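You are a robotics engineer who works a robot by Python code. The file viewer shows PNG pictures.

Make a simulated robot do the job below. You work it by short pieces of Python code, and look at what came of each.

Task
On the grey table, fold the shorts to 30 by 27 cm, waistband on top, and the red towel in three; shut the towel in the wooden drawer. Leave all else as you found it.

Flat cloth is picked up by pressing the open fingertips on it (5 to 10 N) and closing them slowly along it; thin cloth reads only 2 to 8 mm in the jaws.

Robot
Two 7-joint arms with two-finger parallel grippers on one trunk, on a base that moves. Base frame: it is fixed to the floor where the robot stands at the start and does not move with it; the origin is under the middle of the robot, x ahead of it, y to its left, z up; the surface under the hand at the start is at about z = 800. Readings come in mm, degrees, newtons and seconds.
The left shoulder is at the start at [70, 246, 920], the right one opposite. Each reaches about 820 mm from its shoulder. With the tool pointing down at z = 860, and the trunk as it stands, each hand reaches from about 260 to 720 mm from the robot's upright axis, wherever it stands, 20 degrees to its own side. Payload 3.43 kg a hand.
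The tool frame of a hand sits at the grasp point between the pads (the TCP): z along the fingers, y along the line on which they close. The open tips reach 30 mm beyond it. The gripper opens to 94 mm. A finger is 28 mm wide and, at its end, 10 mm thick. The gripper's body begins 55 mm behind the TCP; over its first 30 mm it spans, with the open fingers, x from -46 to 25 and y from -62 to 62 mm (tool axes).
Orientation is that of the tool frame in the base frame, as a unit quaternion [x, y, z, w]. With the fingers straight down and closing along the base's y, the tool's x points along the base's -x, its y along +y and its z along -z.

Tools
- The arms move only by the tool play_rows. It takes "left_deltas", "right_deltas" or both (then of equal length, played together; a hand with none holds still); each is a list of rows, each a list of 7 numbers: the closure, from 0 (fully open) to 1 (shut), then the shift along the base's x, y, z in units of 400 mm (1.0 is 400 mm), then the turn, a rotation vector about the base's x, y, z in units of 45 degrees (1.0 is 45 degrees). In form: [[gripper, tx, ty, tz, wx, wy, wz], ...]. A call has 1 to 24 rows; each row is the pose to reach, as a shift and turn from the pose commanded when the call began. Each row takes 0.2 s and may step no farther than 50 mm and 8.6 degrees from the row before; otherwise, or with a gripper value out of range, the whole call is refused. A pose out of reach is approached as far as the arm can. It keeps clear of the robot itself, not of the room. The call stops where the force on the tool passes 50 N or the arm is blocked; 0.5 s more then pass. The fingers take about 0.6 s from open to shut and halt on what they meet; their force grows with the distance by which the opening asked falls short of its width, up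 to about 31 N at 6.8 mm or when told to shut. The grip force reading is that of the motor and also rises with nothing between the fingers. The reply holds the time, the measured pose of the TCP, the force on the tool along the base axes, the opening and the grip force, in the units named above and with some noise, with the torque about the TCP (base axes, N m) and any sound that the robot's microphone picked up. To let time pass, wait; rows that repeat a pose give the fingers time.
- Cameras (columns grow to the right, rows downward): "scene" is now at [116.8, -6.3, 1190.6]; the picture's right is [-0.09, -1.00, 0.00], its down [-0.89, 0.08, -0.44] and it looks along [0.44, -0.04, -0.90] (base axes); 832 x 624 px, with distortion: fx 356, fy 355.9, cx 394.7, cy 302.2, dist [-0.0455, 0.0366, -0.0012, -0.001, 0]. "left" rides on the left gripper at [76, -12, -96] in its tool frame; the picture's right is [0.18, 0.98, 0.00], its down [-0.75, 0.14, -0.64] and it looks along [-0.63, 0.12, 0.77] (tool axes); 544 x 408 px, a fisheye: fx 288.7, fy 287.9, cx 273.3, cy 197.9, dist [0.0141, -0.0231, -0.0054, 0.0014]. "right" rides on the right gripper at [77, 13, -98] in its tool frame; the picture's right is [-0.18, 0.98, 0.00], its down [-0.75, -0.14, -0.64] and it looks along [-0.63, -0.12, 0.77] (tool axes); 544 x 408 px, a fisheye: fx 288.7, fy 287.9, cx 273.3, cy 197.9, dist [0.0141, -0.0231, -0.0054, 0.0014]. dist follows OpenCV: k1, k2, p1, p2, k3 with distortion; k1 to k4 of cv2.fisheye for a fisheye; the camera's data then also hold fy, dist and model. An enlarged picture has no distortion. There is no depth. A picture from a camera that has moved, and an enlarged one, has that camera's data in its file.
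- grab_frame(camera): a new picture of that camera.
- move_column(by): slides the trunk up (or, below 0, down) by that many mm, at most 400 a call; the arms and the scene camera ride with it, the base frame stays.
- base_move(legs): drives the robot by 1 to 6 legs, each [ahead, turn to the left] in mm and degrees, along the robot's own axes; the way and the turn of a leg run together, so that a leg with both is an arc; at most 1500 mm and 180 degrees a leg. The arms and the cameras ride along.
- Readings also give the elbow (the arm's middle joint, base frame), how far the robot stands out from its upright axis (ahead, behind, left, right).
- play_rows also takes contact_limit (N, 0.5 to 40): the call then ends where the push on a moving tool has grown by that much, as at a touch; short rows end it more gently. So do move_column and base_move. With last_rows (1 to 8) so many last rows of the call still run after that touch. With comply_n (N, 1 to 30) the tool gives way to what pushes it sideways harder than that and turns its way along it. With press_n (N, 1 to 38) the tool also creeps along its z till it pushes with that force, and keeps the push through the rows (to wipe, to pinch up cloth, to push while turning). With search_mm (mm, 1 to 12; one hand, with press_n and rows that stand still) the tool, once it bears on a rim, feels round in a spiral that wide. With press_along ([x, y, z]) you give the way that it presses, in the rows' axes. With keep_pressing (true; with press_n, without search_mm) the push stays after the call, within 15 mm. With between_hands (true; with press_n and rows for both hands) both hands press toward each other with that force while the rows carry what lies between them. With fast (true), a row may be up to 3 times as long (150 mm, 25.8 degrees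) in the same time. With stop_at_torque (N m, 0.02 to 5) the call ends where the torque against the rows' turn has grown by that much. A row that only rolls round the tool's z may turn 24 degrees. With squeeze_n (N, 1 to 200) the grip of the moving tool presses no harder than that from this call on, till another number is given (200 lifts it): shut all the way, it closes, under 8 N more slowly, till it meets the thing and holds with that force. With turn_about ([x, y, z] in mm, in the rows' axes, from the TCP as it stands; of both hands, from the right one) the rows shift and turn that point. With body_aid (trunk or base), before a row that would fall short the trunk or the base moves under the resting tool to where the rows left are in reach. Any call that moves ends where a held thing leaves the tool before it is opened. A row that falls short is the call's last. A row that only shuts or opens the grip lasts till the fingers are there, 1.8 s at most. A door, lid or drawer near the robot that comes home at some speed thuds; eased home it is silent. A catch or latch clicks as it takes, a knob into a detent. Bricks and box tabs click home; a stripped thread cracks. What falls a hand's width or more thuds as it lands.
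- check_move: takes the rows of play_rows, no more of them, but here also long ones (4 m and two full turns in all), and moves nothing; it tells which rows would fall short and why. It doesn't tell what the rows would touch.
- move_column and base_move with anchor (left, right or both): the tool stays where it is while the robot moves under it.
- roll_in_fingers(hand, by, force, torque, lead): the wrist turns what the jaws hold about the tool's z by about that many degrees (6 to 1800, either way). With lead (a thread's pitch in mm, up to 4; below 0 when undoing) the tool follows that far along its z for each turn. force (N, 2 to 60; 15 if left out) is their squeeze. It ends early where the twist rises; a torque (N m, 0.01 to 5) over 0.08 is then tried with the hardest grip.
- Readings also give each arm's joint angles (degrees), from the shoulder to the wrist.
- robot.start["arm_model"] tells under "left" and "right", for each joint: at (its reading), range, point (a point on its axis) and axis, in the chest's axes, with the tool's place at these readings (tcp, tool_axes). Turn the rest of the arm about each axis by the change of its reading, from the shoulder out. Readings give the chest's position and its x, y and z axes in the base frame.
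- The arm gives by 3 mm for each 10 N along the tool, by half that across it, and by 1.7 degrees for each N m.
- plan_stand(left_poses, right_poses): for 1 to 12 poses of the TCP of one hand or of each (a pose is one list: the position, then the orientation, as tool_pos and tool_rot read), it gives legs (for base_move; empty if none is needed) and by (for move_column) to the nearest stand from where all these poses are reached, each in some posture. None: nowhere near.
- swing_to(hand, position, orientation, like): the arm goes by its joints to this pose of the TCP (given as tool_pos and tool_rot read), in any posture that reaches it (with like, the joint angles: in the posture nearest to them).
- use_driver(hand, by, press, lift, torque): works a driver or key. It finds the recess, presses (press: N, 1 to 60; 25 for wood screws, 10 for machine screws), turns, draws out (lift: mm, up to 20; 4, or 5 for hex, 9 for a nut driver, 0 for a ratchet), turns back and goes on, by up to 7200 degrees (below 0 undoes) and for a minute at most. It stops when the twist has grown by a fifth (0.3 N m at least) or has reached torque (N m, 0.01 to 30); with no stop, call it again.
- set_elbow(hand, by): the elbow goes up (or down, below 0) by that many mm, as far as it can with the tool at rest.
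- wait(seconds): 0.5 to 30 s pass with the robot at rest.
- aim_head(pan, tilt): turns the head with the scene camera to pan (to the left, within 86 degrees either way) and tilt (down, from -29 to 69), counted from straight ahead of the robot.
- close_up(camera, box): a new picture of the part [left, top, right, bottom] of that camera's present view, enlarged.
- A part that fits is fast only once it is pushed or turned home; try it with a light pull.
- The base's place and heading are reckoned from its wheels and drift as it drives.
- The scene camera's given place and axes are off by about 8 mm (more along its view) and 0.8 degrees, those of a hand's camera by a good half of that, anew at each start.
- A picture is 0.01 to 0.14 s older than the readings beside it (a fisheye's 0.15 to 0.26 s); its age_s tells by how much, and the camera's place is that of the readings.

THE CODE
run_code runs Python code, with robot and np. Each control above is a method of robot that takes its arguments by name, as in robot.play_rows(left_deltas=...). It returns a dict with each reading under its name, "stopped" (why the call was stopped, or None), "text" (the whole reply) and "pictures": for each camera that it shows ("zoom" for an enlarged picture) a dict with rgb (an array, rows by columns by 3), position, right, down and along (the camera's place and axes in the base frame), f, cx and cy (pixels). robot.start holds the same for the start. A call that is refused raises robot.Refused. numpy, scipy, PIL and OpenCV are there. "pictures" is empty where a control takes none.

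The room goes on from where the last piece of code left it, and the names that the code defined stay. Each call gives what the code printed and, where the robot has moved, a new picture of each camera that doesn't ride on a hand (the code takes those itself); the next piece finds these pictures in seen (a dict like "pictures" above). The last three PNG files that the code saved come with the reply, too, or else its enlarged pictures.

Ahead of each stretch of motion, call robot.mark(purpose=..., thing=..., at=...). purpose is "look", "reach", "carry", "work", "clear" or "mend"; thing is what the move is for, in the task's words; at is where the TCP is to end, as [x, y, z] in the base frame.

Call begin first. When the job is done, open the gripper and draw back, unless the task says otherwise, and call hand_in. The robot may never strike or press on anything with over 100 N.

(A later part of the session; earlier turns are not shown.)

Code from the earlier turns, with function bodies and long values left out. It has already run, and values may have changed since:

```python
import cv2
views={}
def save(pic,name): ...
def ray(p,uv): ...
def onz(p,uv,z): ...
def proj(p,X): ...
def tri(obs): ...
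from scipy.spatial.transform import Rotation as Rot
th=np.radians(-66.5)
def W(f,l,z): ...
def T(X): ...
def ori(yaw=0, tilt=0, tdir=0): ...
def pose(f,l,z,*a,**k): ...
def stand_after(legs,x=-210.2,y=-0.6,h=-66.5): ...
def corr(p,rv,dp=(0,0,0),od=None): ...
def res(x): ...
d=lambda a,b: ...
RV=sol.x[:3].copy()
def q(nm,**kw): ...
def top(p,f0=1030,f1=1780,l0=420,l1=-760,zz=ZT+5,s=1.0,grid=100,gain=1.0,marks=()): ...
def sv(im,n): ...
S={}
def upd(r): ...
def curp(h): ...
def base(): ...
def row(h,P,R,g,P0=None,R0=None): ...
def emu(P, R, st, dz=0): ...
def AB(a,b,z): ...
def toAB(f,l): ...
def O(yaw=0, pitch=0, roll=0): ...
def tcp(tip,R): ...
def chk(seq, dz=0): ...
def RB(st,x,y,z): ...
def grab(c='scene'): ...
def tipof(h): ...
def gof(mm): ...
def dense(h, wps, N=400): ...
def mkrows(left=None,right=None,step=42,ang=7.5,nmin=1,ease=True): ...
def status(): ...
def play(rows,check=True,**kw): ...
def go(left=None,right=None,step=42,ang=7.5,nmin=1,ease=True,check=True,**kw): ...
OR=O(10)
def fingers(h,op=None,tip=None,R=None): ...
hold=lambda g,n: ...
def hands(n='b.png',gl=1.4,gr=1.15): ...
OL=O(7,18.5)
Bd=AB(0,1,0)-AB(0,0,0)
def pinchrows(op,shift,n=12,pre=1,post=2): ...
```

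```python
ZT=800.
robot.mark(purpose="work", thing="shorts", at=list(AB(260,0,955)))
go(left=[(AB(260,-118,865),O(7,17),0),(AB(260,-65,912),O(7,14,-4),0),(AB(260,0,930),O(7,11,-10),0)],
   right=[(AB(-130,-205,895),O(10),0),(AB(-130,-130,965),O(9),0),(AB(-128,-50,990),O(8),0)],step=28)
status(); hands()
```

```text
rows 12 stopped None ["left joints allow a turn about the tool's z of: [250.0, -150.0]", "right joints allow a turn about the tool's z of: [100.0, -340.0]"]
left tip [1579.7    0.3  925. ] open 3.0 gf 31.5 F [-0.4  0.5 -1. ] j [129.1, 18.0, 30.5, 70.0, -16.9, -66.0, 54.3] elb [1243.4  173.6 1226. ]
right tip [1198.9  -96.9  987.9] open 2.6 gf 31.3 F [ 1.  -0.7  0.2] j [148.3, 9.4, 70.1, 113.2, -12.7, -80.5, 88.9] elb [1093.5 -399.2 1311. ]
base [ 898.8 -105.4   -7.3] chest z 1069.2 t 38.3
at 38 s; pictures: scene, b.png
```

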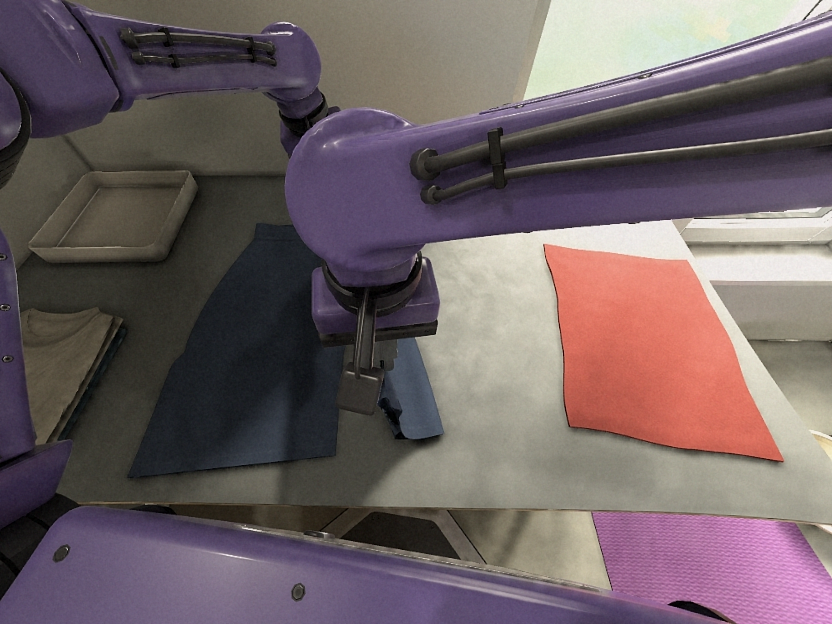

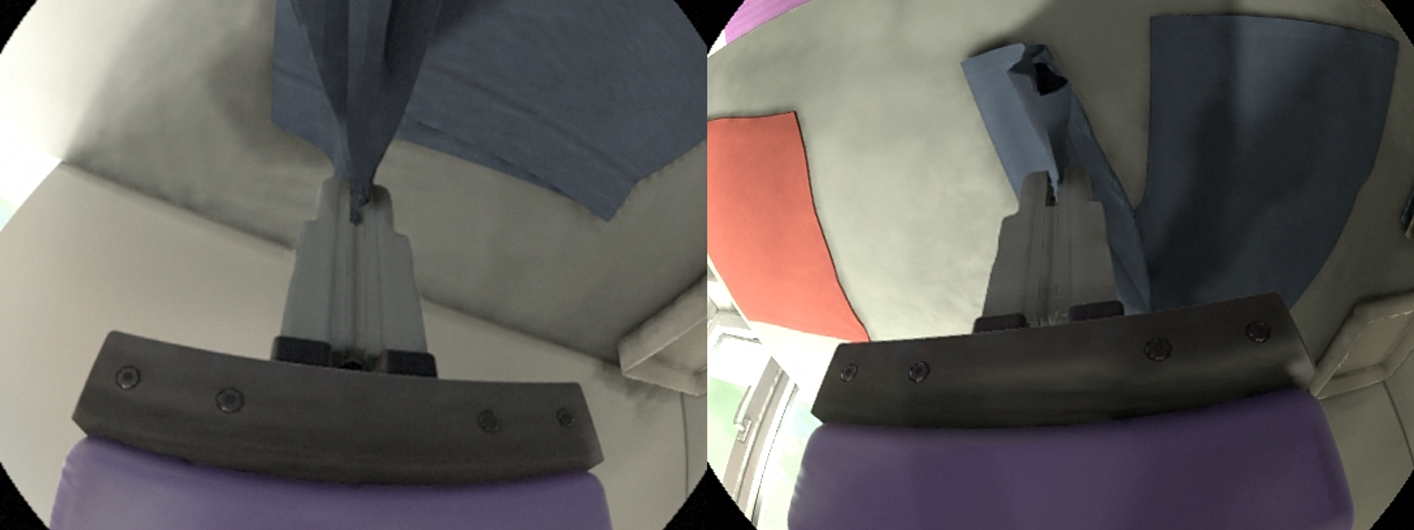

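```python
robot.mark(purpose="work", thing="shorts", at=list(tcp(AB(260,158,830),O(7,0,-30))))
go(left=[(AB(260,85,900),O(7,6,-20),0),(AB(260,158,830),O(7,0,-30),0)],
   right=[(AB(-126,20,965),O(7),0),(AB(-123,72,915),O(6),0)],step=26)
status(); hands()
```

```text
rows 9 stopped None ["left joints allow a turn about the tool's z of: [210.0, -170.0]", "right joints allow a turn about the tool's z of: [30.0, -330.0]"]
left tip [1559.4  153.8  830.1] open 3.0 gf 30.9 F [-0.3 -0.3  0.8] j [113.8, 46.1, 36.6, 63.9, -4.6, -72.6, 23.6] elb [1230.9  297.9 1133. ]
right tip [1189.6   22.2  914.8] open 2.6 gf 30.5 F [ 0.8 -0.8  0.5] j [130.2, -12.7, 77.5, 96.6, -27.6, -80.3, 106.3] elb [1162.4 -296.  1242. ]
base [ 898.8 -105.4   -7.3] chest z 1068.9 t 41.1
at 41 s; pictures: scene, b.png
```

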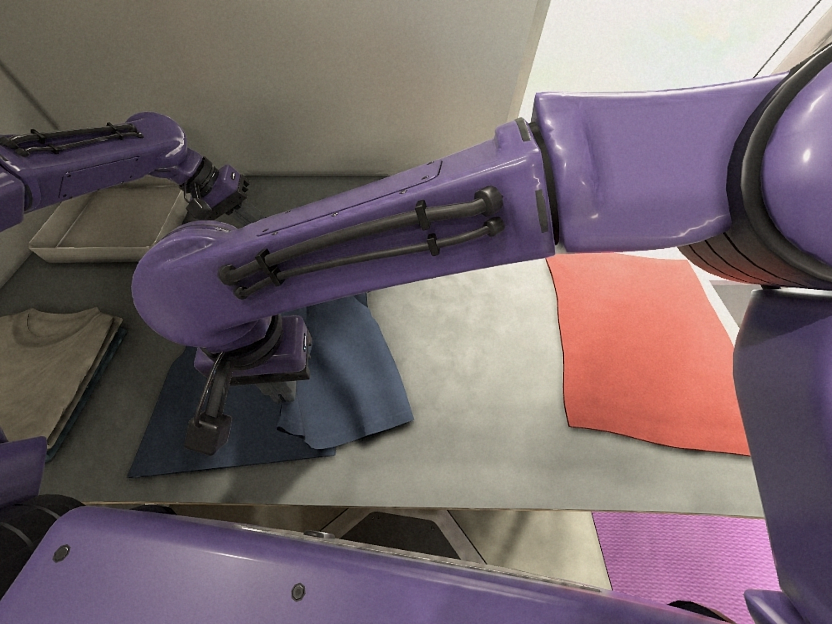

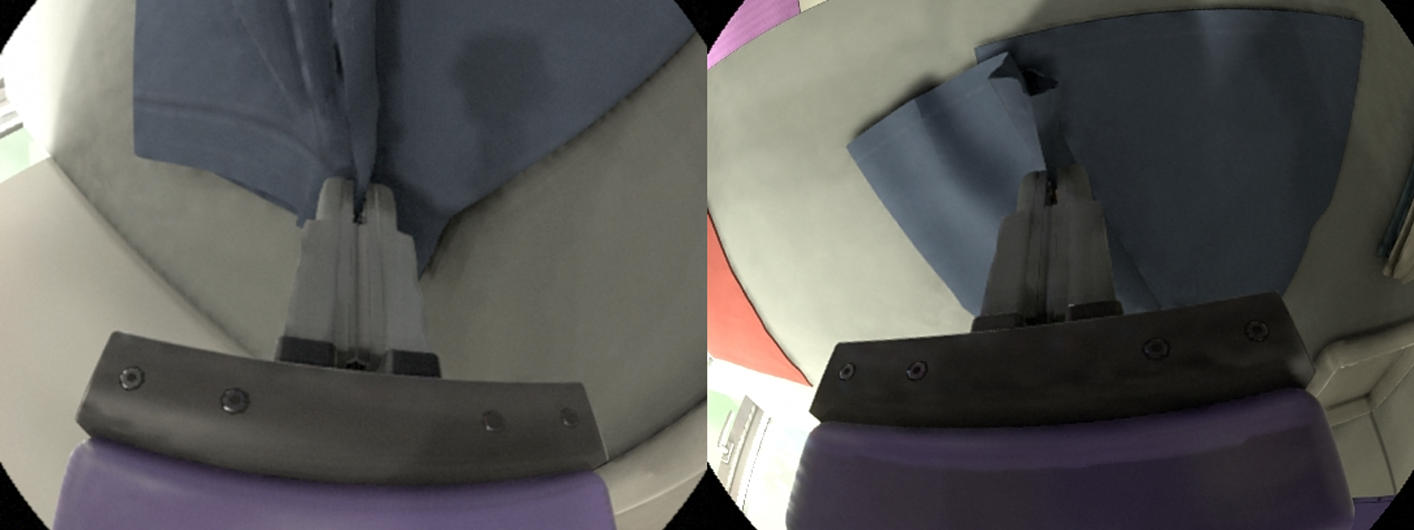

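```python
sv(np.hstack([top(views['L'],gain=1.6,zz=810,f0=1400,f1=1700,l0=260,l1=-100,s=2,grid=50,marks=[T(AB(a,0,0)) for a in range(-200,301,50)]),cv2.resize(top(views['R'],gain=1.4,zz=808,f0=1070,f1=1470,l0=290,l1=-190,s=1.5,grid=50,marks=[T(AB(a,0,0)) for a in range(-200,301,50)]),None,fx=1,fy=1)]),'a.png')
```

```text
at 41 s; pictures: a.png
```

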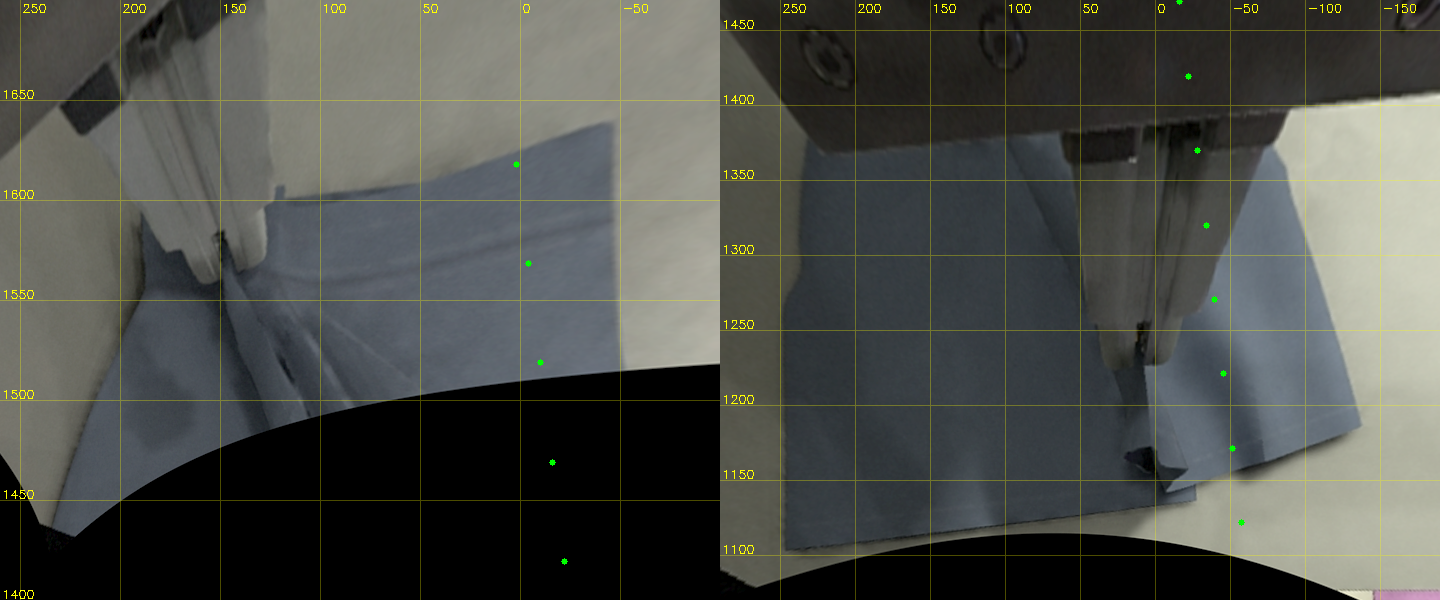

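```python
robot.mark(purpose="work", thing="shorts", at=list(tcp(AB(259,191,822),O(7,0,-34))))
go(left=[(AB(259,191,822),O(7,0,-34),0)],right=[(AB(-120,94,895),O(6,0,3),0)],step=15)
status(); hands()
sv(top(views['L'],gain=1.6,zz=812,f0=1400,f1=1700,l0=290,l1=-100,s=2,grid=50,marks=[T(AB(a,0,0)) for a in range(-200,301,50)]),'a.png')
```

```text
rows 4 stopped None ["left joints allow a turn about the tool's z of: [210.0, -170.0]", "right joints allow a turn about the tool's z of: [10.0, -310.0]"]
left tip [1554.4  186.5  822.7] open 3.0 gf 31.2 F [-1.4 -0.6  0.5] j [110.5, 50.0, 38.4, 59.9, 0.1, -77.0, 18.6] elb [1223.9  311.9 1117. ]
right tip [1190.    45.3  895.3] open 2.6 gf 30.9 F [ 0.9 -0.   1.4] j [128.0, -15.9, 76.3, 94.2, -30.8, -75.4, 105.1] elb [1166.9 -280.6 1230. ]
base [ 898.8 -105.4   -7.3] chest z 1068.9 t 42.4
at 42 s; pictures: scene, b.png, a.png
```

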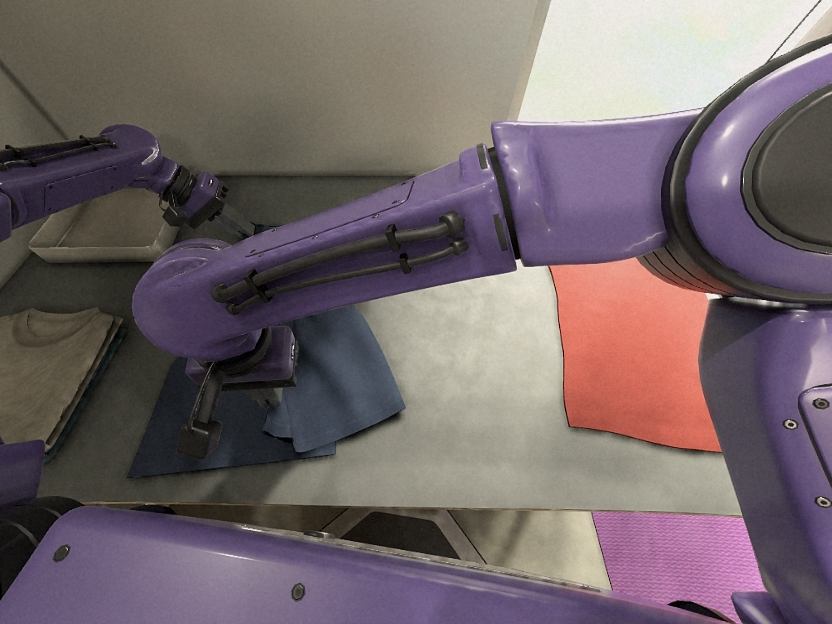

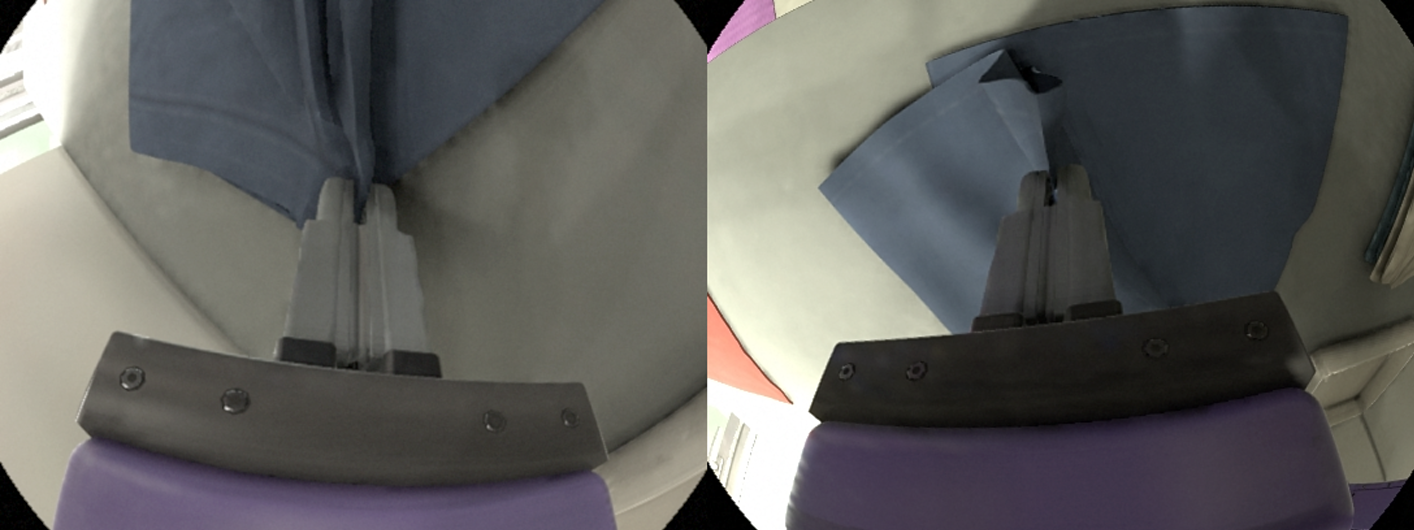

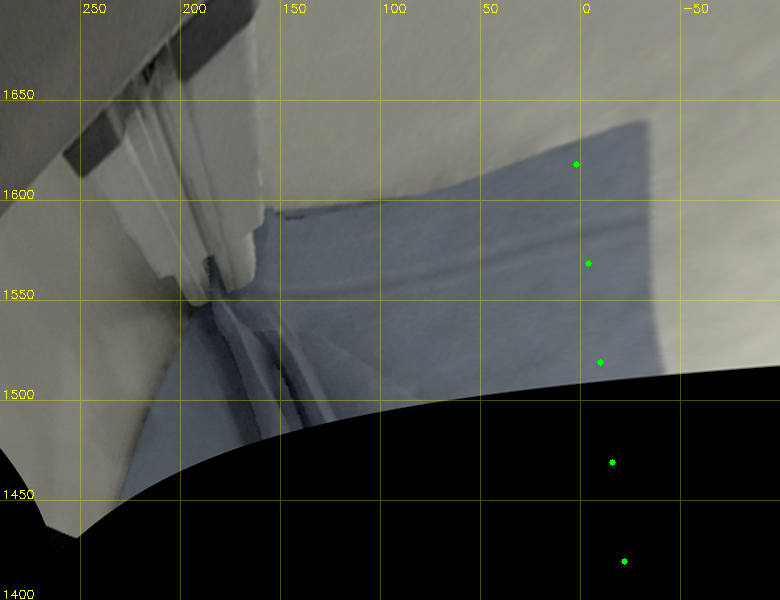

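```python
st=base()
robot.mark(purpose="clear", thing="shorts", at=list(RB(st,400,440,1030)))
play(dict(left_deltas=[row('left',tcp(AB(259,193,826),O(7,0,-34)),O(7,0,-34),gof(14)),row('left',tcp(AB(259,198,831),O(7,0,-34)),O(7,0,-34),gof(26)),row('left',tcp(AB(259,208,838),O(7,0,-34)),O(7,0,-34),gof(30))]))
go(left=[(AB(259,235,880),O(7,0,-30),34),(AB(200,300,960),O(3,0,-15),50),(RB(st,400,440,1000),O(st[2]),70)],step=42)
status()
views['f1']=grab()
hands()
```

```text
rows 3 stopped None ["left joints allow a turn about the tool's z of: [210.0, -170.0]"]
rows 9 stopped None ["left joints allow a turn about the tool's z of: [250.0, -90.0]"]
left tip [1351.9  279.9  999.8] open 70.7 gf 0.1 F [ 1.  -0.2 -0.5] j [170.5, 87.4, 33.0, 109.8, -21.9, -144.0, 80.1] elb [1068.9  411.9 1094. ]
right tip [1190.    45.5  894.9] open 2.6 gf 30.6 F [ 0.8 -1.   0.6] j [128.0, -16.0, 76.3, 94.2, -30.9, -75.3, 105.0] elb [1166.9 -280.6 1230. ]
base [ 898.8 -105.3   -7.3] chest z 1069.2 t 46.6
at 47 s; pictures: scene, b.png
```

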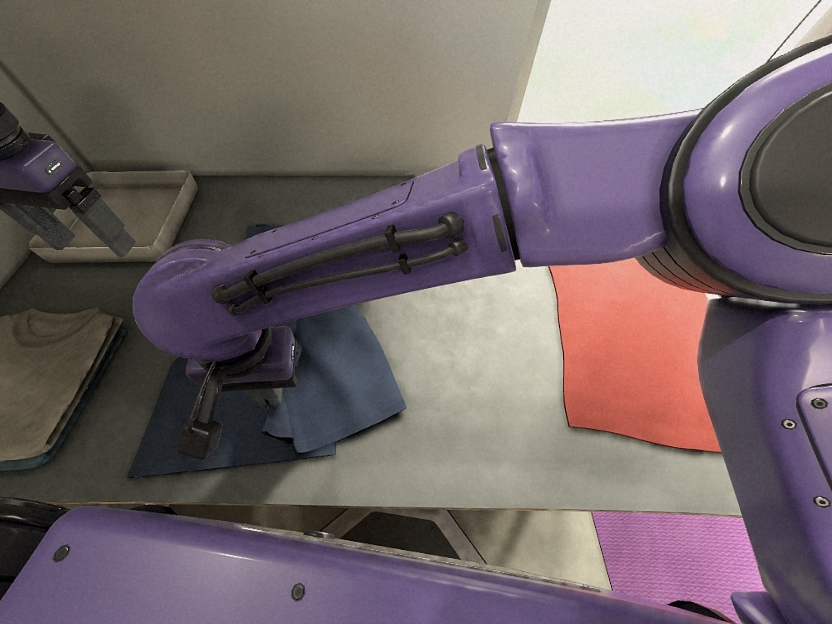

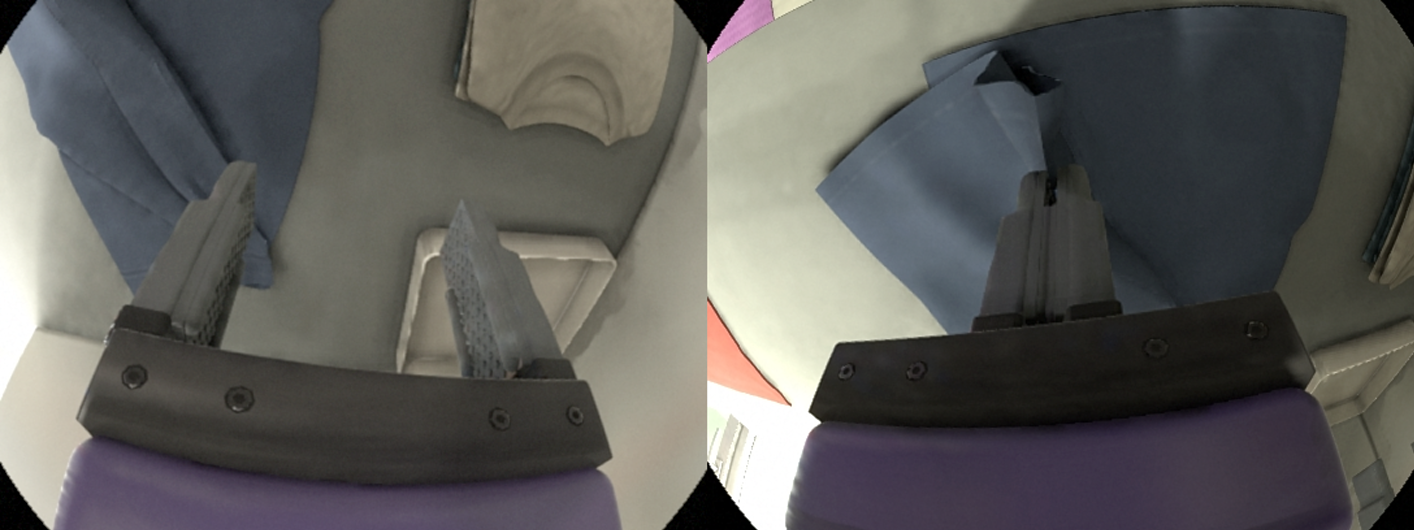

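```python
st=base()
for h2 in (40,43,48):
    st2=(st[0],st[1],h2)
    Lp=(RB(st2,400,440,1000),O(h2))
    print(h2,chk([(st2,Lp,(AB(-120,94,895),O(6,0,3))),(st2,Lp,(AB(-125,200,885),O(5,0,-12))),(st2,Lp,(AB(-130,295,822),O(4,0,-30))),(st2,Lp,(AB(-130,325,870),O(4,0,-24)))]))
```

```text
40 right hand would fall short: row 4 (row 4: the arm would meet the robot's body; short by 52.0 mm and 5.0 degrees; no clear posture reaches the last pose from here; it does with the base 100.0 mm ahead and 0.0 to the left; it does with the tool turned by [-5.0, -14.0, 0.0] degrees about the base axes; with body_aid the robot looks for a place from which the rows are in reach)
43 every row is in reach
48 every row is in reach
at 47 s; pictures: scene
```

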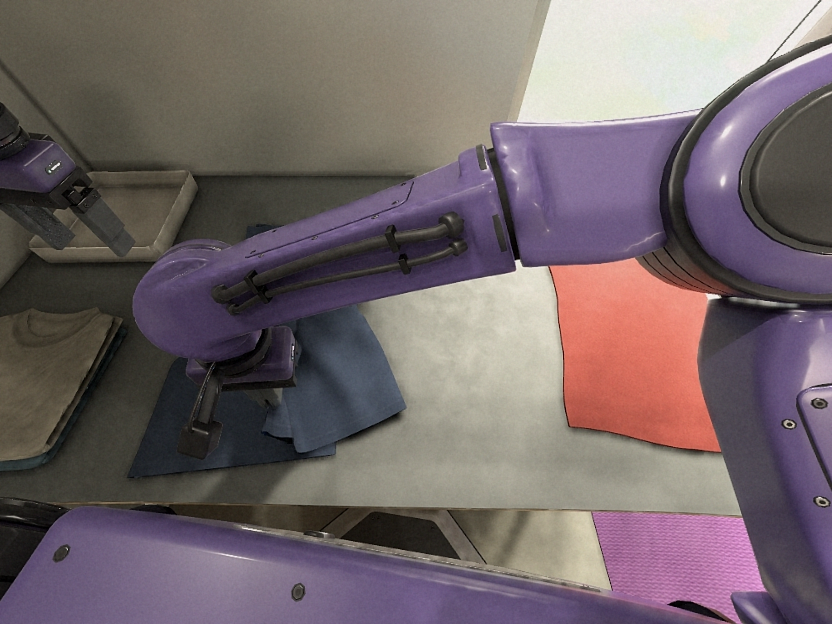

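```python
robot.mark(purpose="work", thing="shorts", at=list(tcp(AB(-130,270,835),O(4,0,-28))))
r=upd(robot.base_move(legs=[[0,53]],anchor='right')); print(r['stopped']); status()
if r['stopped'] is None:
    go(right=[(AB(-125,190,890),O(5,0,-12),0),(AB(-130,268,838),O(4,0,-28),0)],step=26)
    status(); hands()
    sv(top(views['R'],gain=1.6,zz=808,f0=1050,f1=1450,l0=330,l1=-150,s=2,grid=50,marks=[T(AB(a,0,0)) for a in range(-200,301,50)]),'a.png')
```

```text
None
left tip [ 873.1  487.6 1000. ] open 70.7 gf 0.0 F [1.2 0.5 0. ] j [169.1, 87.5, 34.4, 109.9, -21.9, -144.3, 80.7] elb [ 595.1  345.4 1095. ]
right tip [1191.9   41.5  895.2] open 2.6 gf 31.1 F [-0.2  0.4 -1.5] j [151.6, 32.6, 46.9, 139.9, -38.4, -62.8, 133.5] elb [1319.2 -231.2 1285. ]
base [ 899.5 -104.    44.7] chest z 1070.1 t 54.9
rows 10 stopped None ["right joints allow a turn about the tool's z of: [20.0, -360.0]"]
left tip [ 872.8  487.4 1000.3] open 70.7 gf 0.2 F [ 0.6 -0.3 -0.9] j [169.2, 87.5, 34.4, 109.9, -21.8, -144.4, 80.8] elb [ 595.1  345.4 1094. ]
right tip [1158.8  216.2  838.3] open 2.6 gf 31.0 F [ 0.  -0.9 -1.8] j [116.6, -17.6, 49.2, 67.9, -1.4, -107.6, 136.1] elb [1224.2   21.7 1173. ]
base [ 899.5 -104.    44.7] chest z 1069.5 t 57.4
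at 57 s; pictures: scene, b.png, a.png
```

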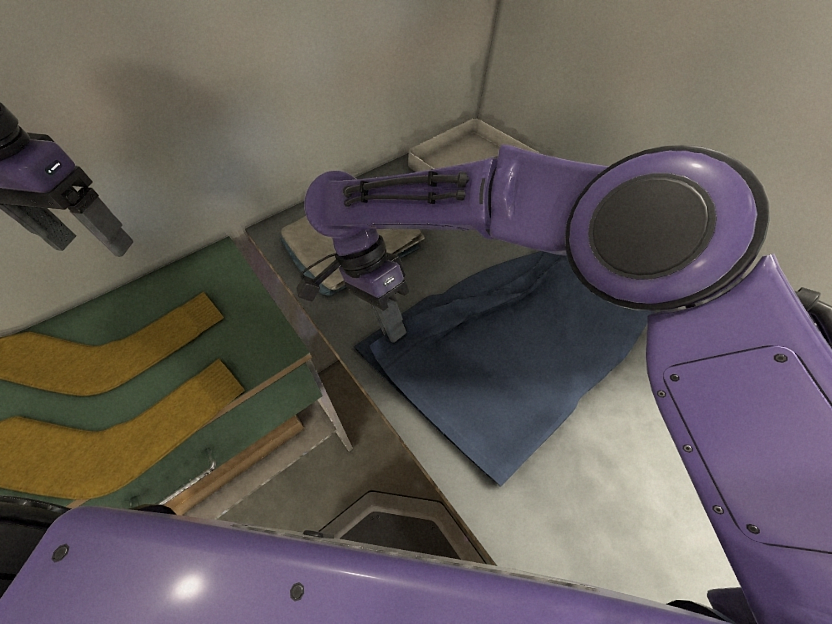

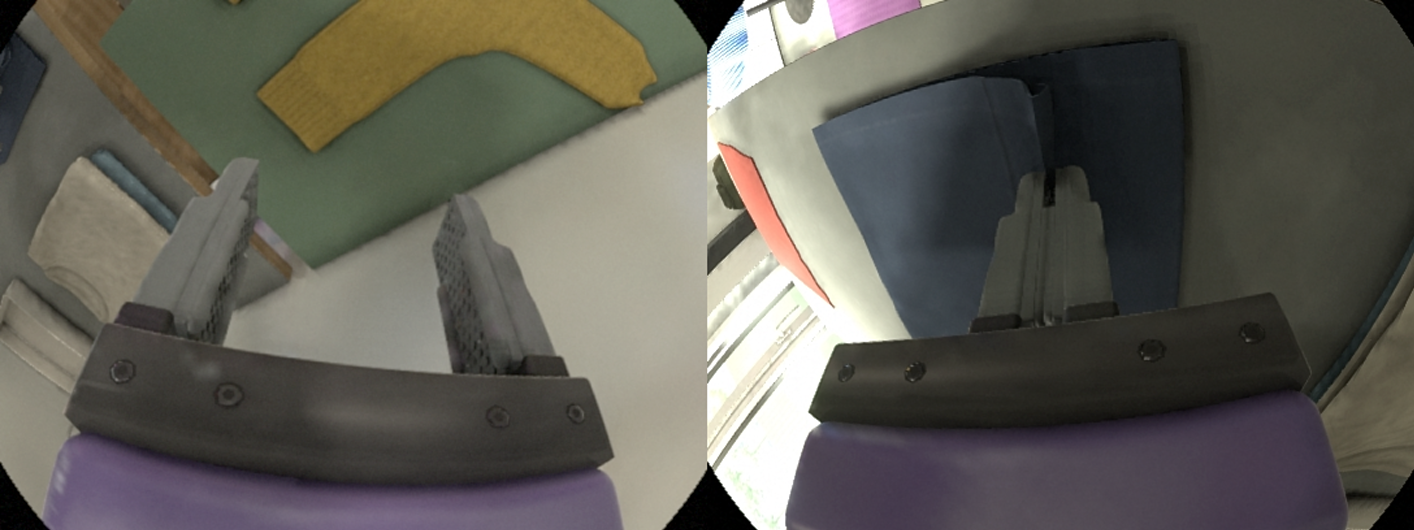

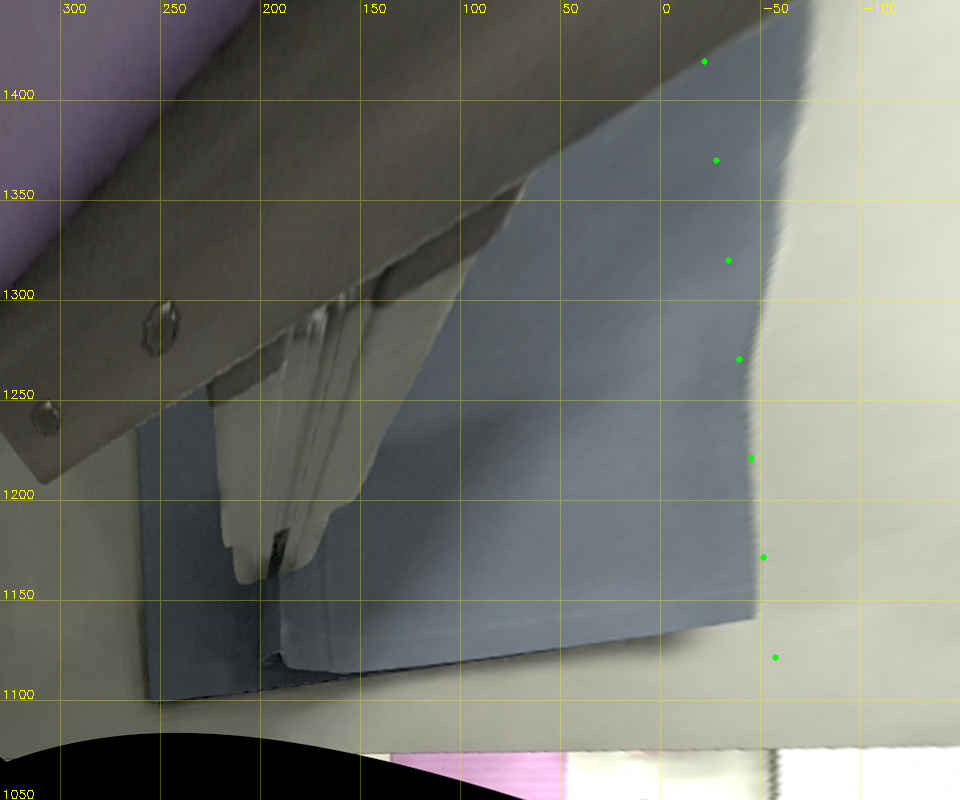

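```python
CL=[T(AB(a,0,0)) for a in range(-200,301,50)]
def stop(n='a.png',zz=810,l0=380,l1=-160,f0=1040,f1=1700,s=1.5,gain=1.6,marks=CL,p=None):
    p=grab() if p is None else p; views['S']=p
    sv(top(corr(p,RV),gain=gain,zz=zz,f0=f0,f1=f1,l0=l0,l1=l1,s=s,grid=50,marks=marks),n)
stop()
```

```text
at 57 s; pictures: a.png
```

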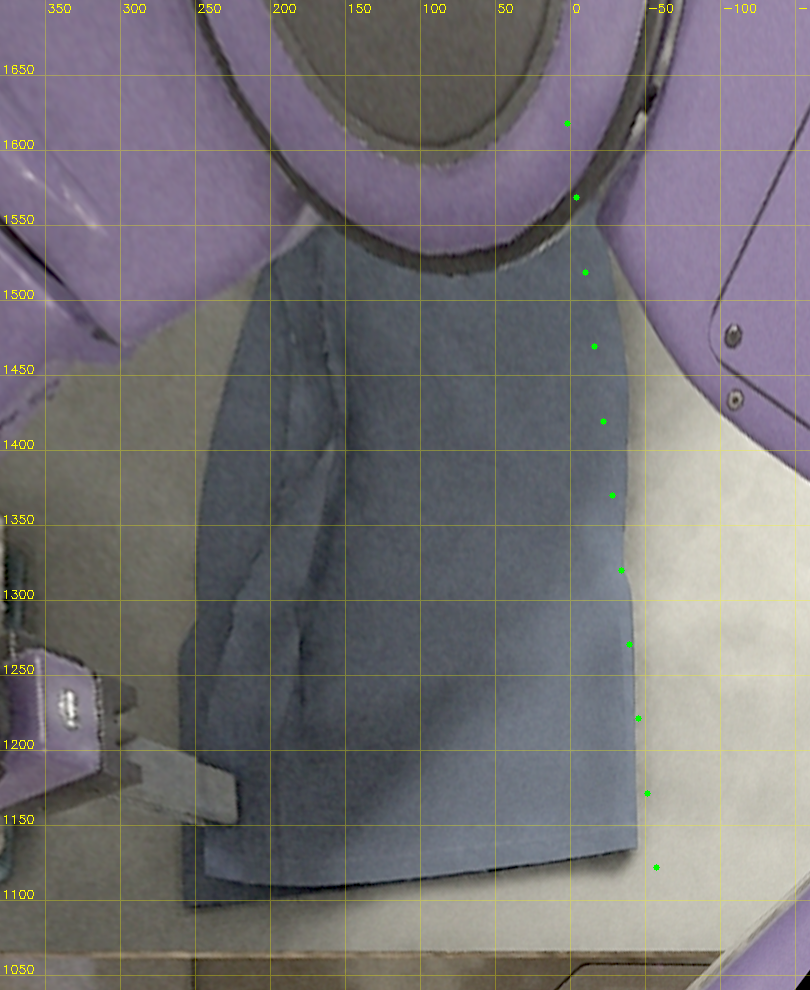

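```python
Rr=O(4,0,-32)
robot.mark(purpose="work", thing="shorts", at=list(tcp(AB(-132,290,820),Rr)))
go(right=[(AB(-132,290,820),Rr,0)],step=12)
stop('a.png')
robot.mark(purpose="clear", thing="shorts", at=list(tcp(AB(-130,318,900),O(4,0,-20))))
play(dict(right_deltas=[row('right',tcp(AB(-132,b,z_),Rr),Rr,gof(o)) for b,z_,o in ((292,824,14),(297,829,26),(305,836,30))]+[row('right',tcp(AB(-130,318,865),O(4,0,-26)),O(4,0,-26),gof(34)),row('right',tcp(AB(-125,318,900),O(4,0,-20)),O(4,0,-20),gof(40))]))
status(); hands(); stop('c.png')
```

```text
rows 4 stopped None ["right joints allow a turn about the tool's z of: [10.0, -350.0]"]
rows 5 stopped None ["right joints allow a turn about the tool's z of: [30.0, -350.0]"]
left tip [872.7 487.9 999.8] open 70.7 gf 0.1 F [ 0.8  0.2 -0.7] j [169.2, 87.5, 34.4, 109.9, -21.8, -144.3, 80.8] elb [ 595.1  345.4 1094. ]
right tip [1157.4  267.8  900.1] open 40.3 gf 0.1 F [-0.7 -0.3 -1.2] j [108.1, -13.2, 71.2, 58.1, -13.5, -124.4, 150.2] elb [1246.1   21.9 1146. ]
base [ 899.5 -104.    44.7] chest z 1070.0 t 61.0
at 61 s; pictures: scene, a.png, b.png, c.png
```

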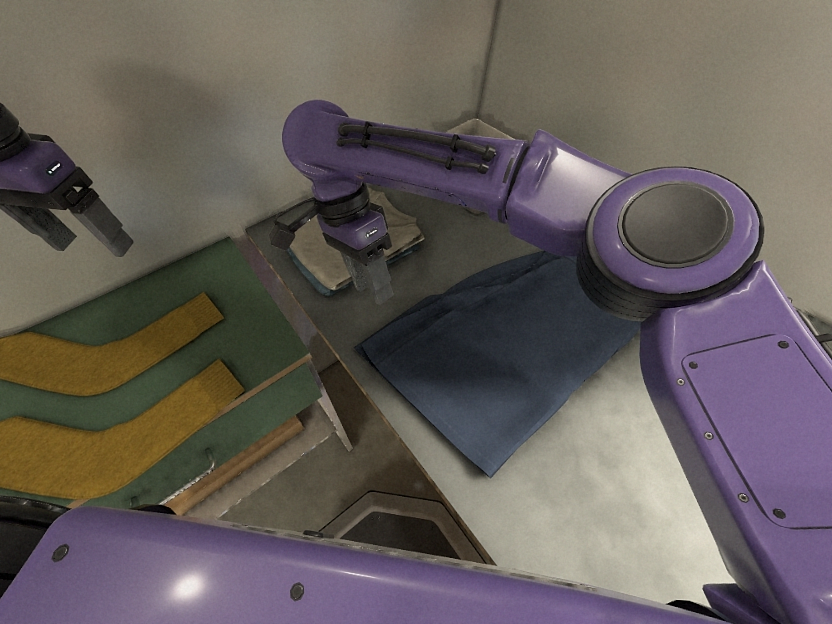

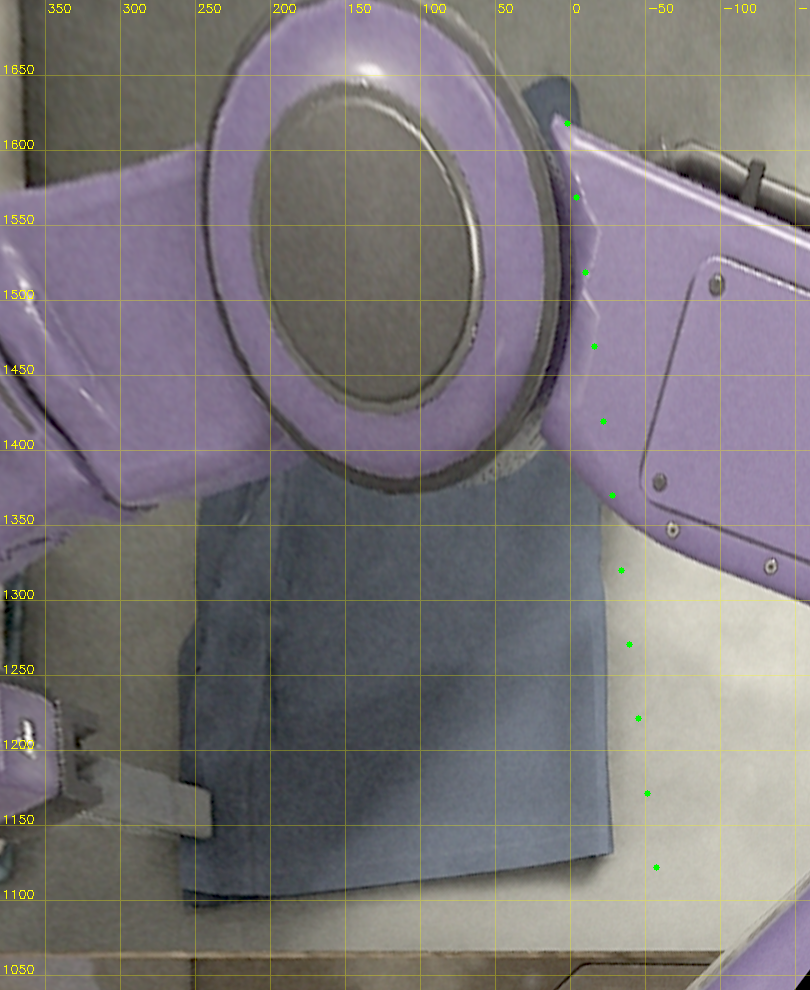

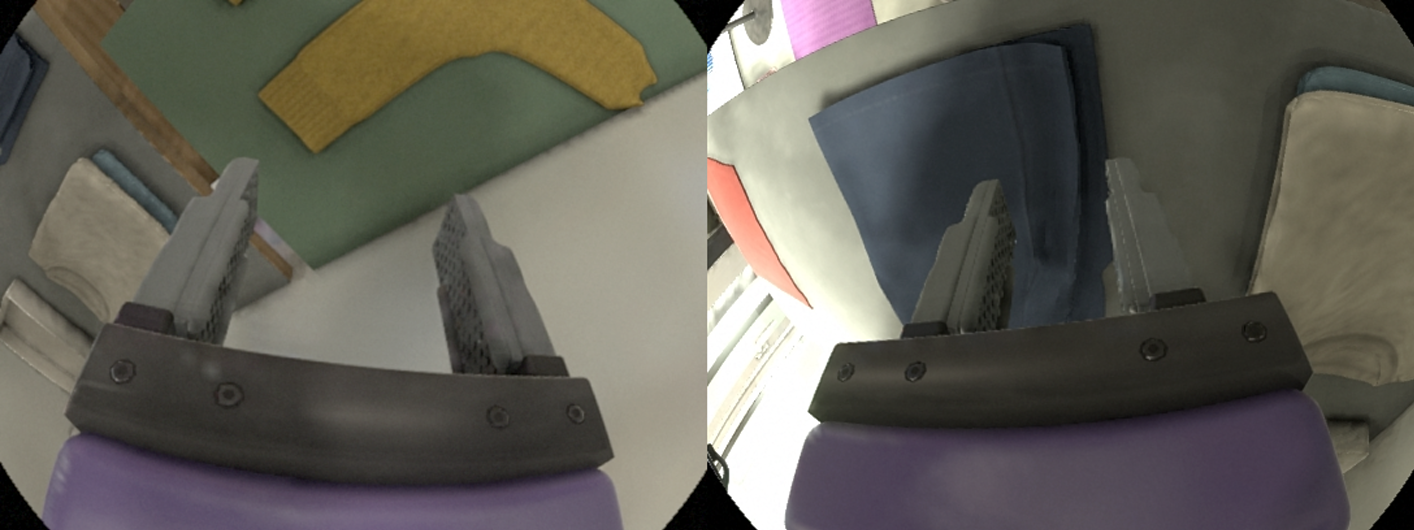

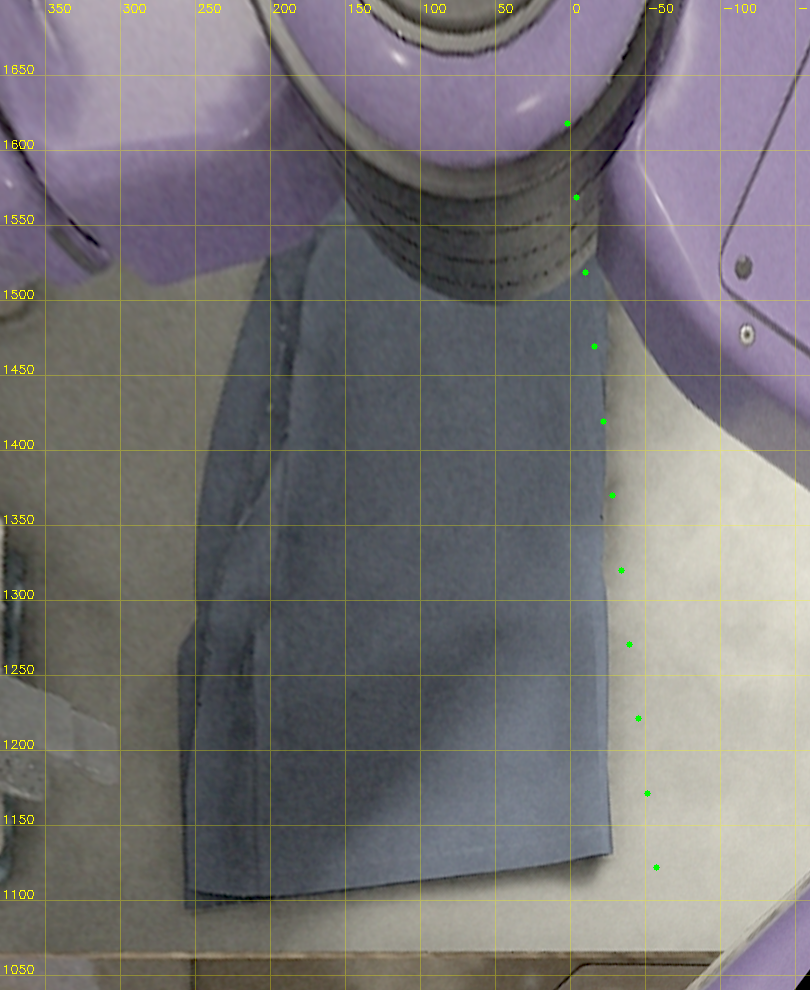

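```python
def OW(yaw,head=0,pitch=0,roll=0):
    # lean (pitch ahead, roll left) taken in the frame of direction 'head'; yaw is the hand's own
    Rh=Rot.from_euler('z',np.degrees(th)+head,degrees=True)
    lean=Rh*Rot.from_euler('x',roll,degrees=True)*Rot.from_euler('y',-pitch,degrees=True)*Rh.inv()
    return lean*O(yaw)
st0=base()
for st in [(980,-25,10),(970,-35,12),(990,-25,9)]:
  for rl in (3,8):
    st3=(st[0]-235*np.cos(np.radians(st[2])),st[1]-235*np.sin(np.radians(st[2])),st[2])
    dh=st0[2]-st[2]
    a_=lambda p=-6: OW(-83,7,p,-rl); b_=lambda p=-6: OW(97,7,p,rl)
    seq=[(st,(RB(st,570,130,920),a_()),(RB(st,570,-110,920),b_())),
      (st,(W(1587,160,800),a_()),(W(1605,25,800),b_())),
      (st,(W(1562,157,800),a_(-12)),(W(1580,22,800),b_(-12))),
      (st,(W(1480,160,930),a_(10)),(W(1490,22,930),b_(10))),
      (st3,(W(1250,120,930),a_(10)),(W(1260,-18,930),b_(10))),
      (st3,(W(1165,150,830),OW(-93,-3,35,-rl)),(W(1155,15,830),OW(87,-3,35,rl))),
      (st3,(W(1110,160,900),OW(-93,-3,30,-rl)),(W(1100,5,900),OW(87,-3,30,rl)))]
    print(st,rl,chk(seq))
cur=tuple(S['robot x, y, heading'])
q('wb',left_poses=[list(tcp(W(1587,160,805),OW(-83,7,-6,-8)))+list(OW(-83,7,-6,-8).as_quat())],right_poses=[list(tcp(W(1605,25,805),OW(97,7,-6,8)))+list(OW(97,7,-6,8).as_quat())])
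p=corr(views['S'],RV)
print('wall',T(onz(p,[(232,238),(100,297),(247,229),(408,155)],800)),'chest front',T(onz(p,[(308,356),(110,482)],800)))
```

```text
(980, -25, 10) 3 left hand would fall short: row 7 (row 7: joint 4 at its end (1 is at the shoulder); short by 57.0 mm and 3.0 degrees; the last pose is in reach with the trunk moved by -100.0 mm; with body_aid the robot looks for a place from which the rows are in reach)
(980, -25, 10) 8 left hand would fall short: row 7 (row 7: joint 4 at its end (1 is at the shoulder); short by 57.0 mm and 4.0 degrees; the last pose is in reach with the trunk moved by -100.0 mm; with body_aid the robot looks for a place from which the rows are in reach)
(970, -35, 12) 3 left hand would fall short: row 7 (row 7: joint 4 at its end (1 is at the shoulder); short by 23.0 mm and 1.0 degrees; the last pose is in reach with the trunk moved by -50.0 mm; with body_aid the robot looks for a place from which the rows are in reach)
(970, -35, 12) 8 left hand would fall short: row 7 (row 7: joint 4 at its end (1 is at the shoulder); short by 19.0 mm and 1.0 degrees; the last pose is in reach with the trunk moved by -50.0 mm; with body_aid the robot looks for a place from which the rows are in reach)
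(990, -25, 9) 3 left hand would fall short: row 7 (row 7: joint 4 at its end (1 is at the shoulder); short by 79.0 mm and 5.0 degrees; the last pose is in reach with the trunk moved by -150.0 mm; with body_aid the robot looks for a place from which the rows are in reach)
(990, -25, 9) 8 left hand would fall short: row 7 (row 7: joint 4 at its end (1 is at the shoulder); short by 79.0 mm and 5.0 degrees; the last pose is in reach with the trunk moved by -150.0 mm; with body_aid the robot looks for a place from which the rows are in reach)
wb legs: None by: None -> None
wall [[1033.6  640.7  800. ]
 [ 768.1  647.8  800. ]
 [1071.   646.3  800. ]
 [1523.2  643.7  800. ]] chest front [[1025.2  294.9  800. ]
 [ 705.6  293.5  800. ]]
at 61 s; pictures: scene
```

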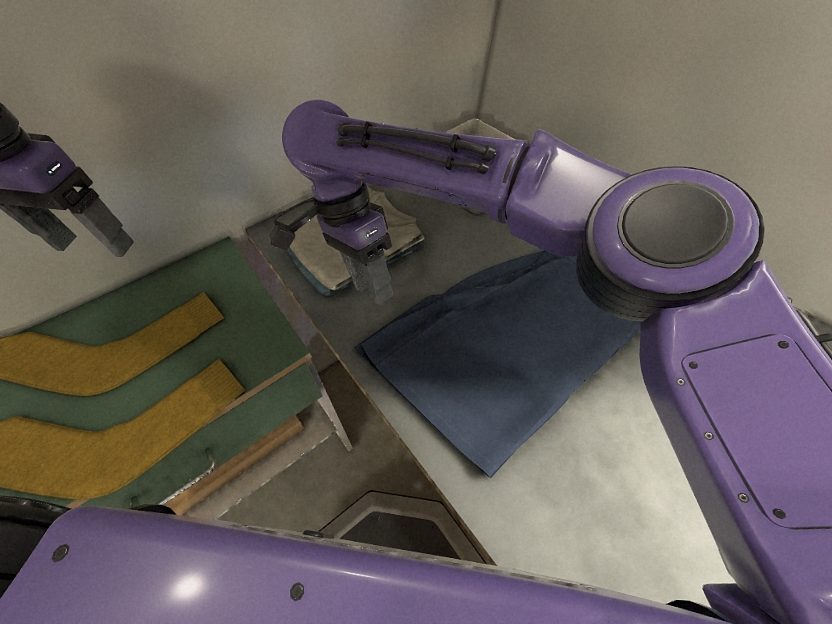

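```python
st=(974,-38,12)
GL=lambda p=-6,y=-83,hd=7: OW(y,hd,p,-5); GRt=lambda p=-6,y=97,hd=7: OW(y,hd,p,5)
pl=emu(RB(st,575,140,920),GL(),st); pr=emu(RB(st,575,-95,920),GRt(),st)
robot.mark(purpose="reach", thing="shorts waistband", at=list(RB(st,575,-95,950)))
b0=base()
go(left=[(RB(b0,500,330,980),O(b0[2]-45),75),(pl[0],pl[1],70)],right=[(RB(b0,510,0,925),O(b0[2]+20),60),(pr[0],pr[1],70)],step=45,ang=8)
status()
r=upd(robot.base_move(legs=[[80,0],[20,-33]])); print(r['stopped']); status()
hands(); stop('a.png')
```

```text
rows 18 stopped None ["left joints allow a turn about the tool's z of: [190.0, -240.0]", "right joints allow a turn about the tool's z of: [220.0, -200.0]"]
left tip [1210.   399.2  920.3] open 70.7 gf 0.0 F [2.2 0.1 0.9] j [109.0, 27.8, 71.5, 72.1, -29.5, -107.2, -20.5] elb [ 883.5  379.2 1149. ]
right tip [1375.8  232.   919.3] open 69.6 gf 0.0 F [ 2.4 -0.1  3.5] j [82.1, 20.8, 114.5, 69.9, -45.2, -136.8, 13.7] elb [1376.2  -90.2 1044. ]
base [ 899.5 -104.    44.7] chest z 1070.2 t 65.4
None
left tip [1507.9  215.7  920. ] open 70.7 gf 0.1 F [ 3.2 -0.2  0.9] j [109.0, 27.6, 71.3, 71.9, -29.4, -107.2, -20.6] elb [1223.1  375.4 1149. ]
right tip [1555.1  -14.1  919.1] open 69.6 gf 0.0 F [ 1.6 -1.6  3.2] j [82.2, 20.9, 114.3, 70.1, -45.1, -136.4, 13.7] elb [1381.7 -285.6 1044. ]
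base [978.9 -39.3  11.9] chest z 1070.2 t 68.2
at 68 s; pictures: scene, b.png, a.png
```

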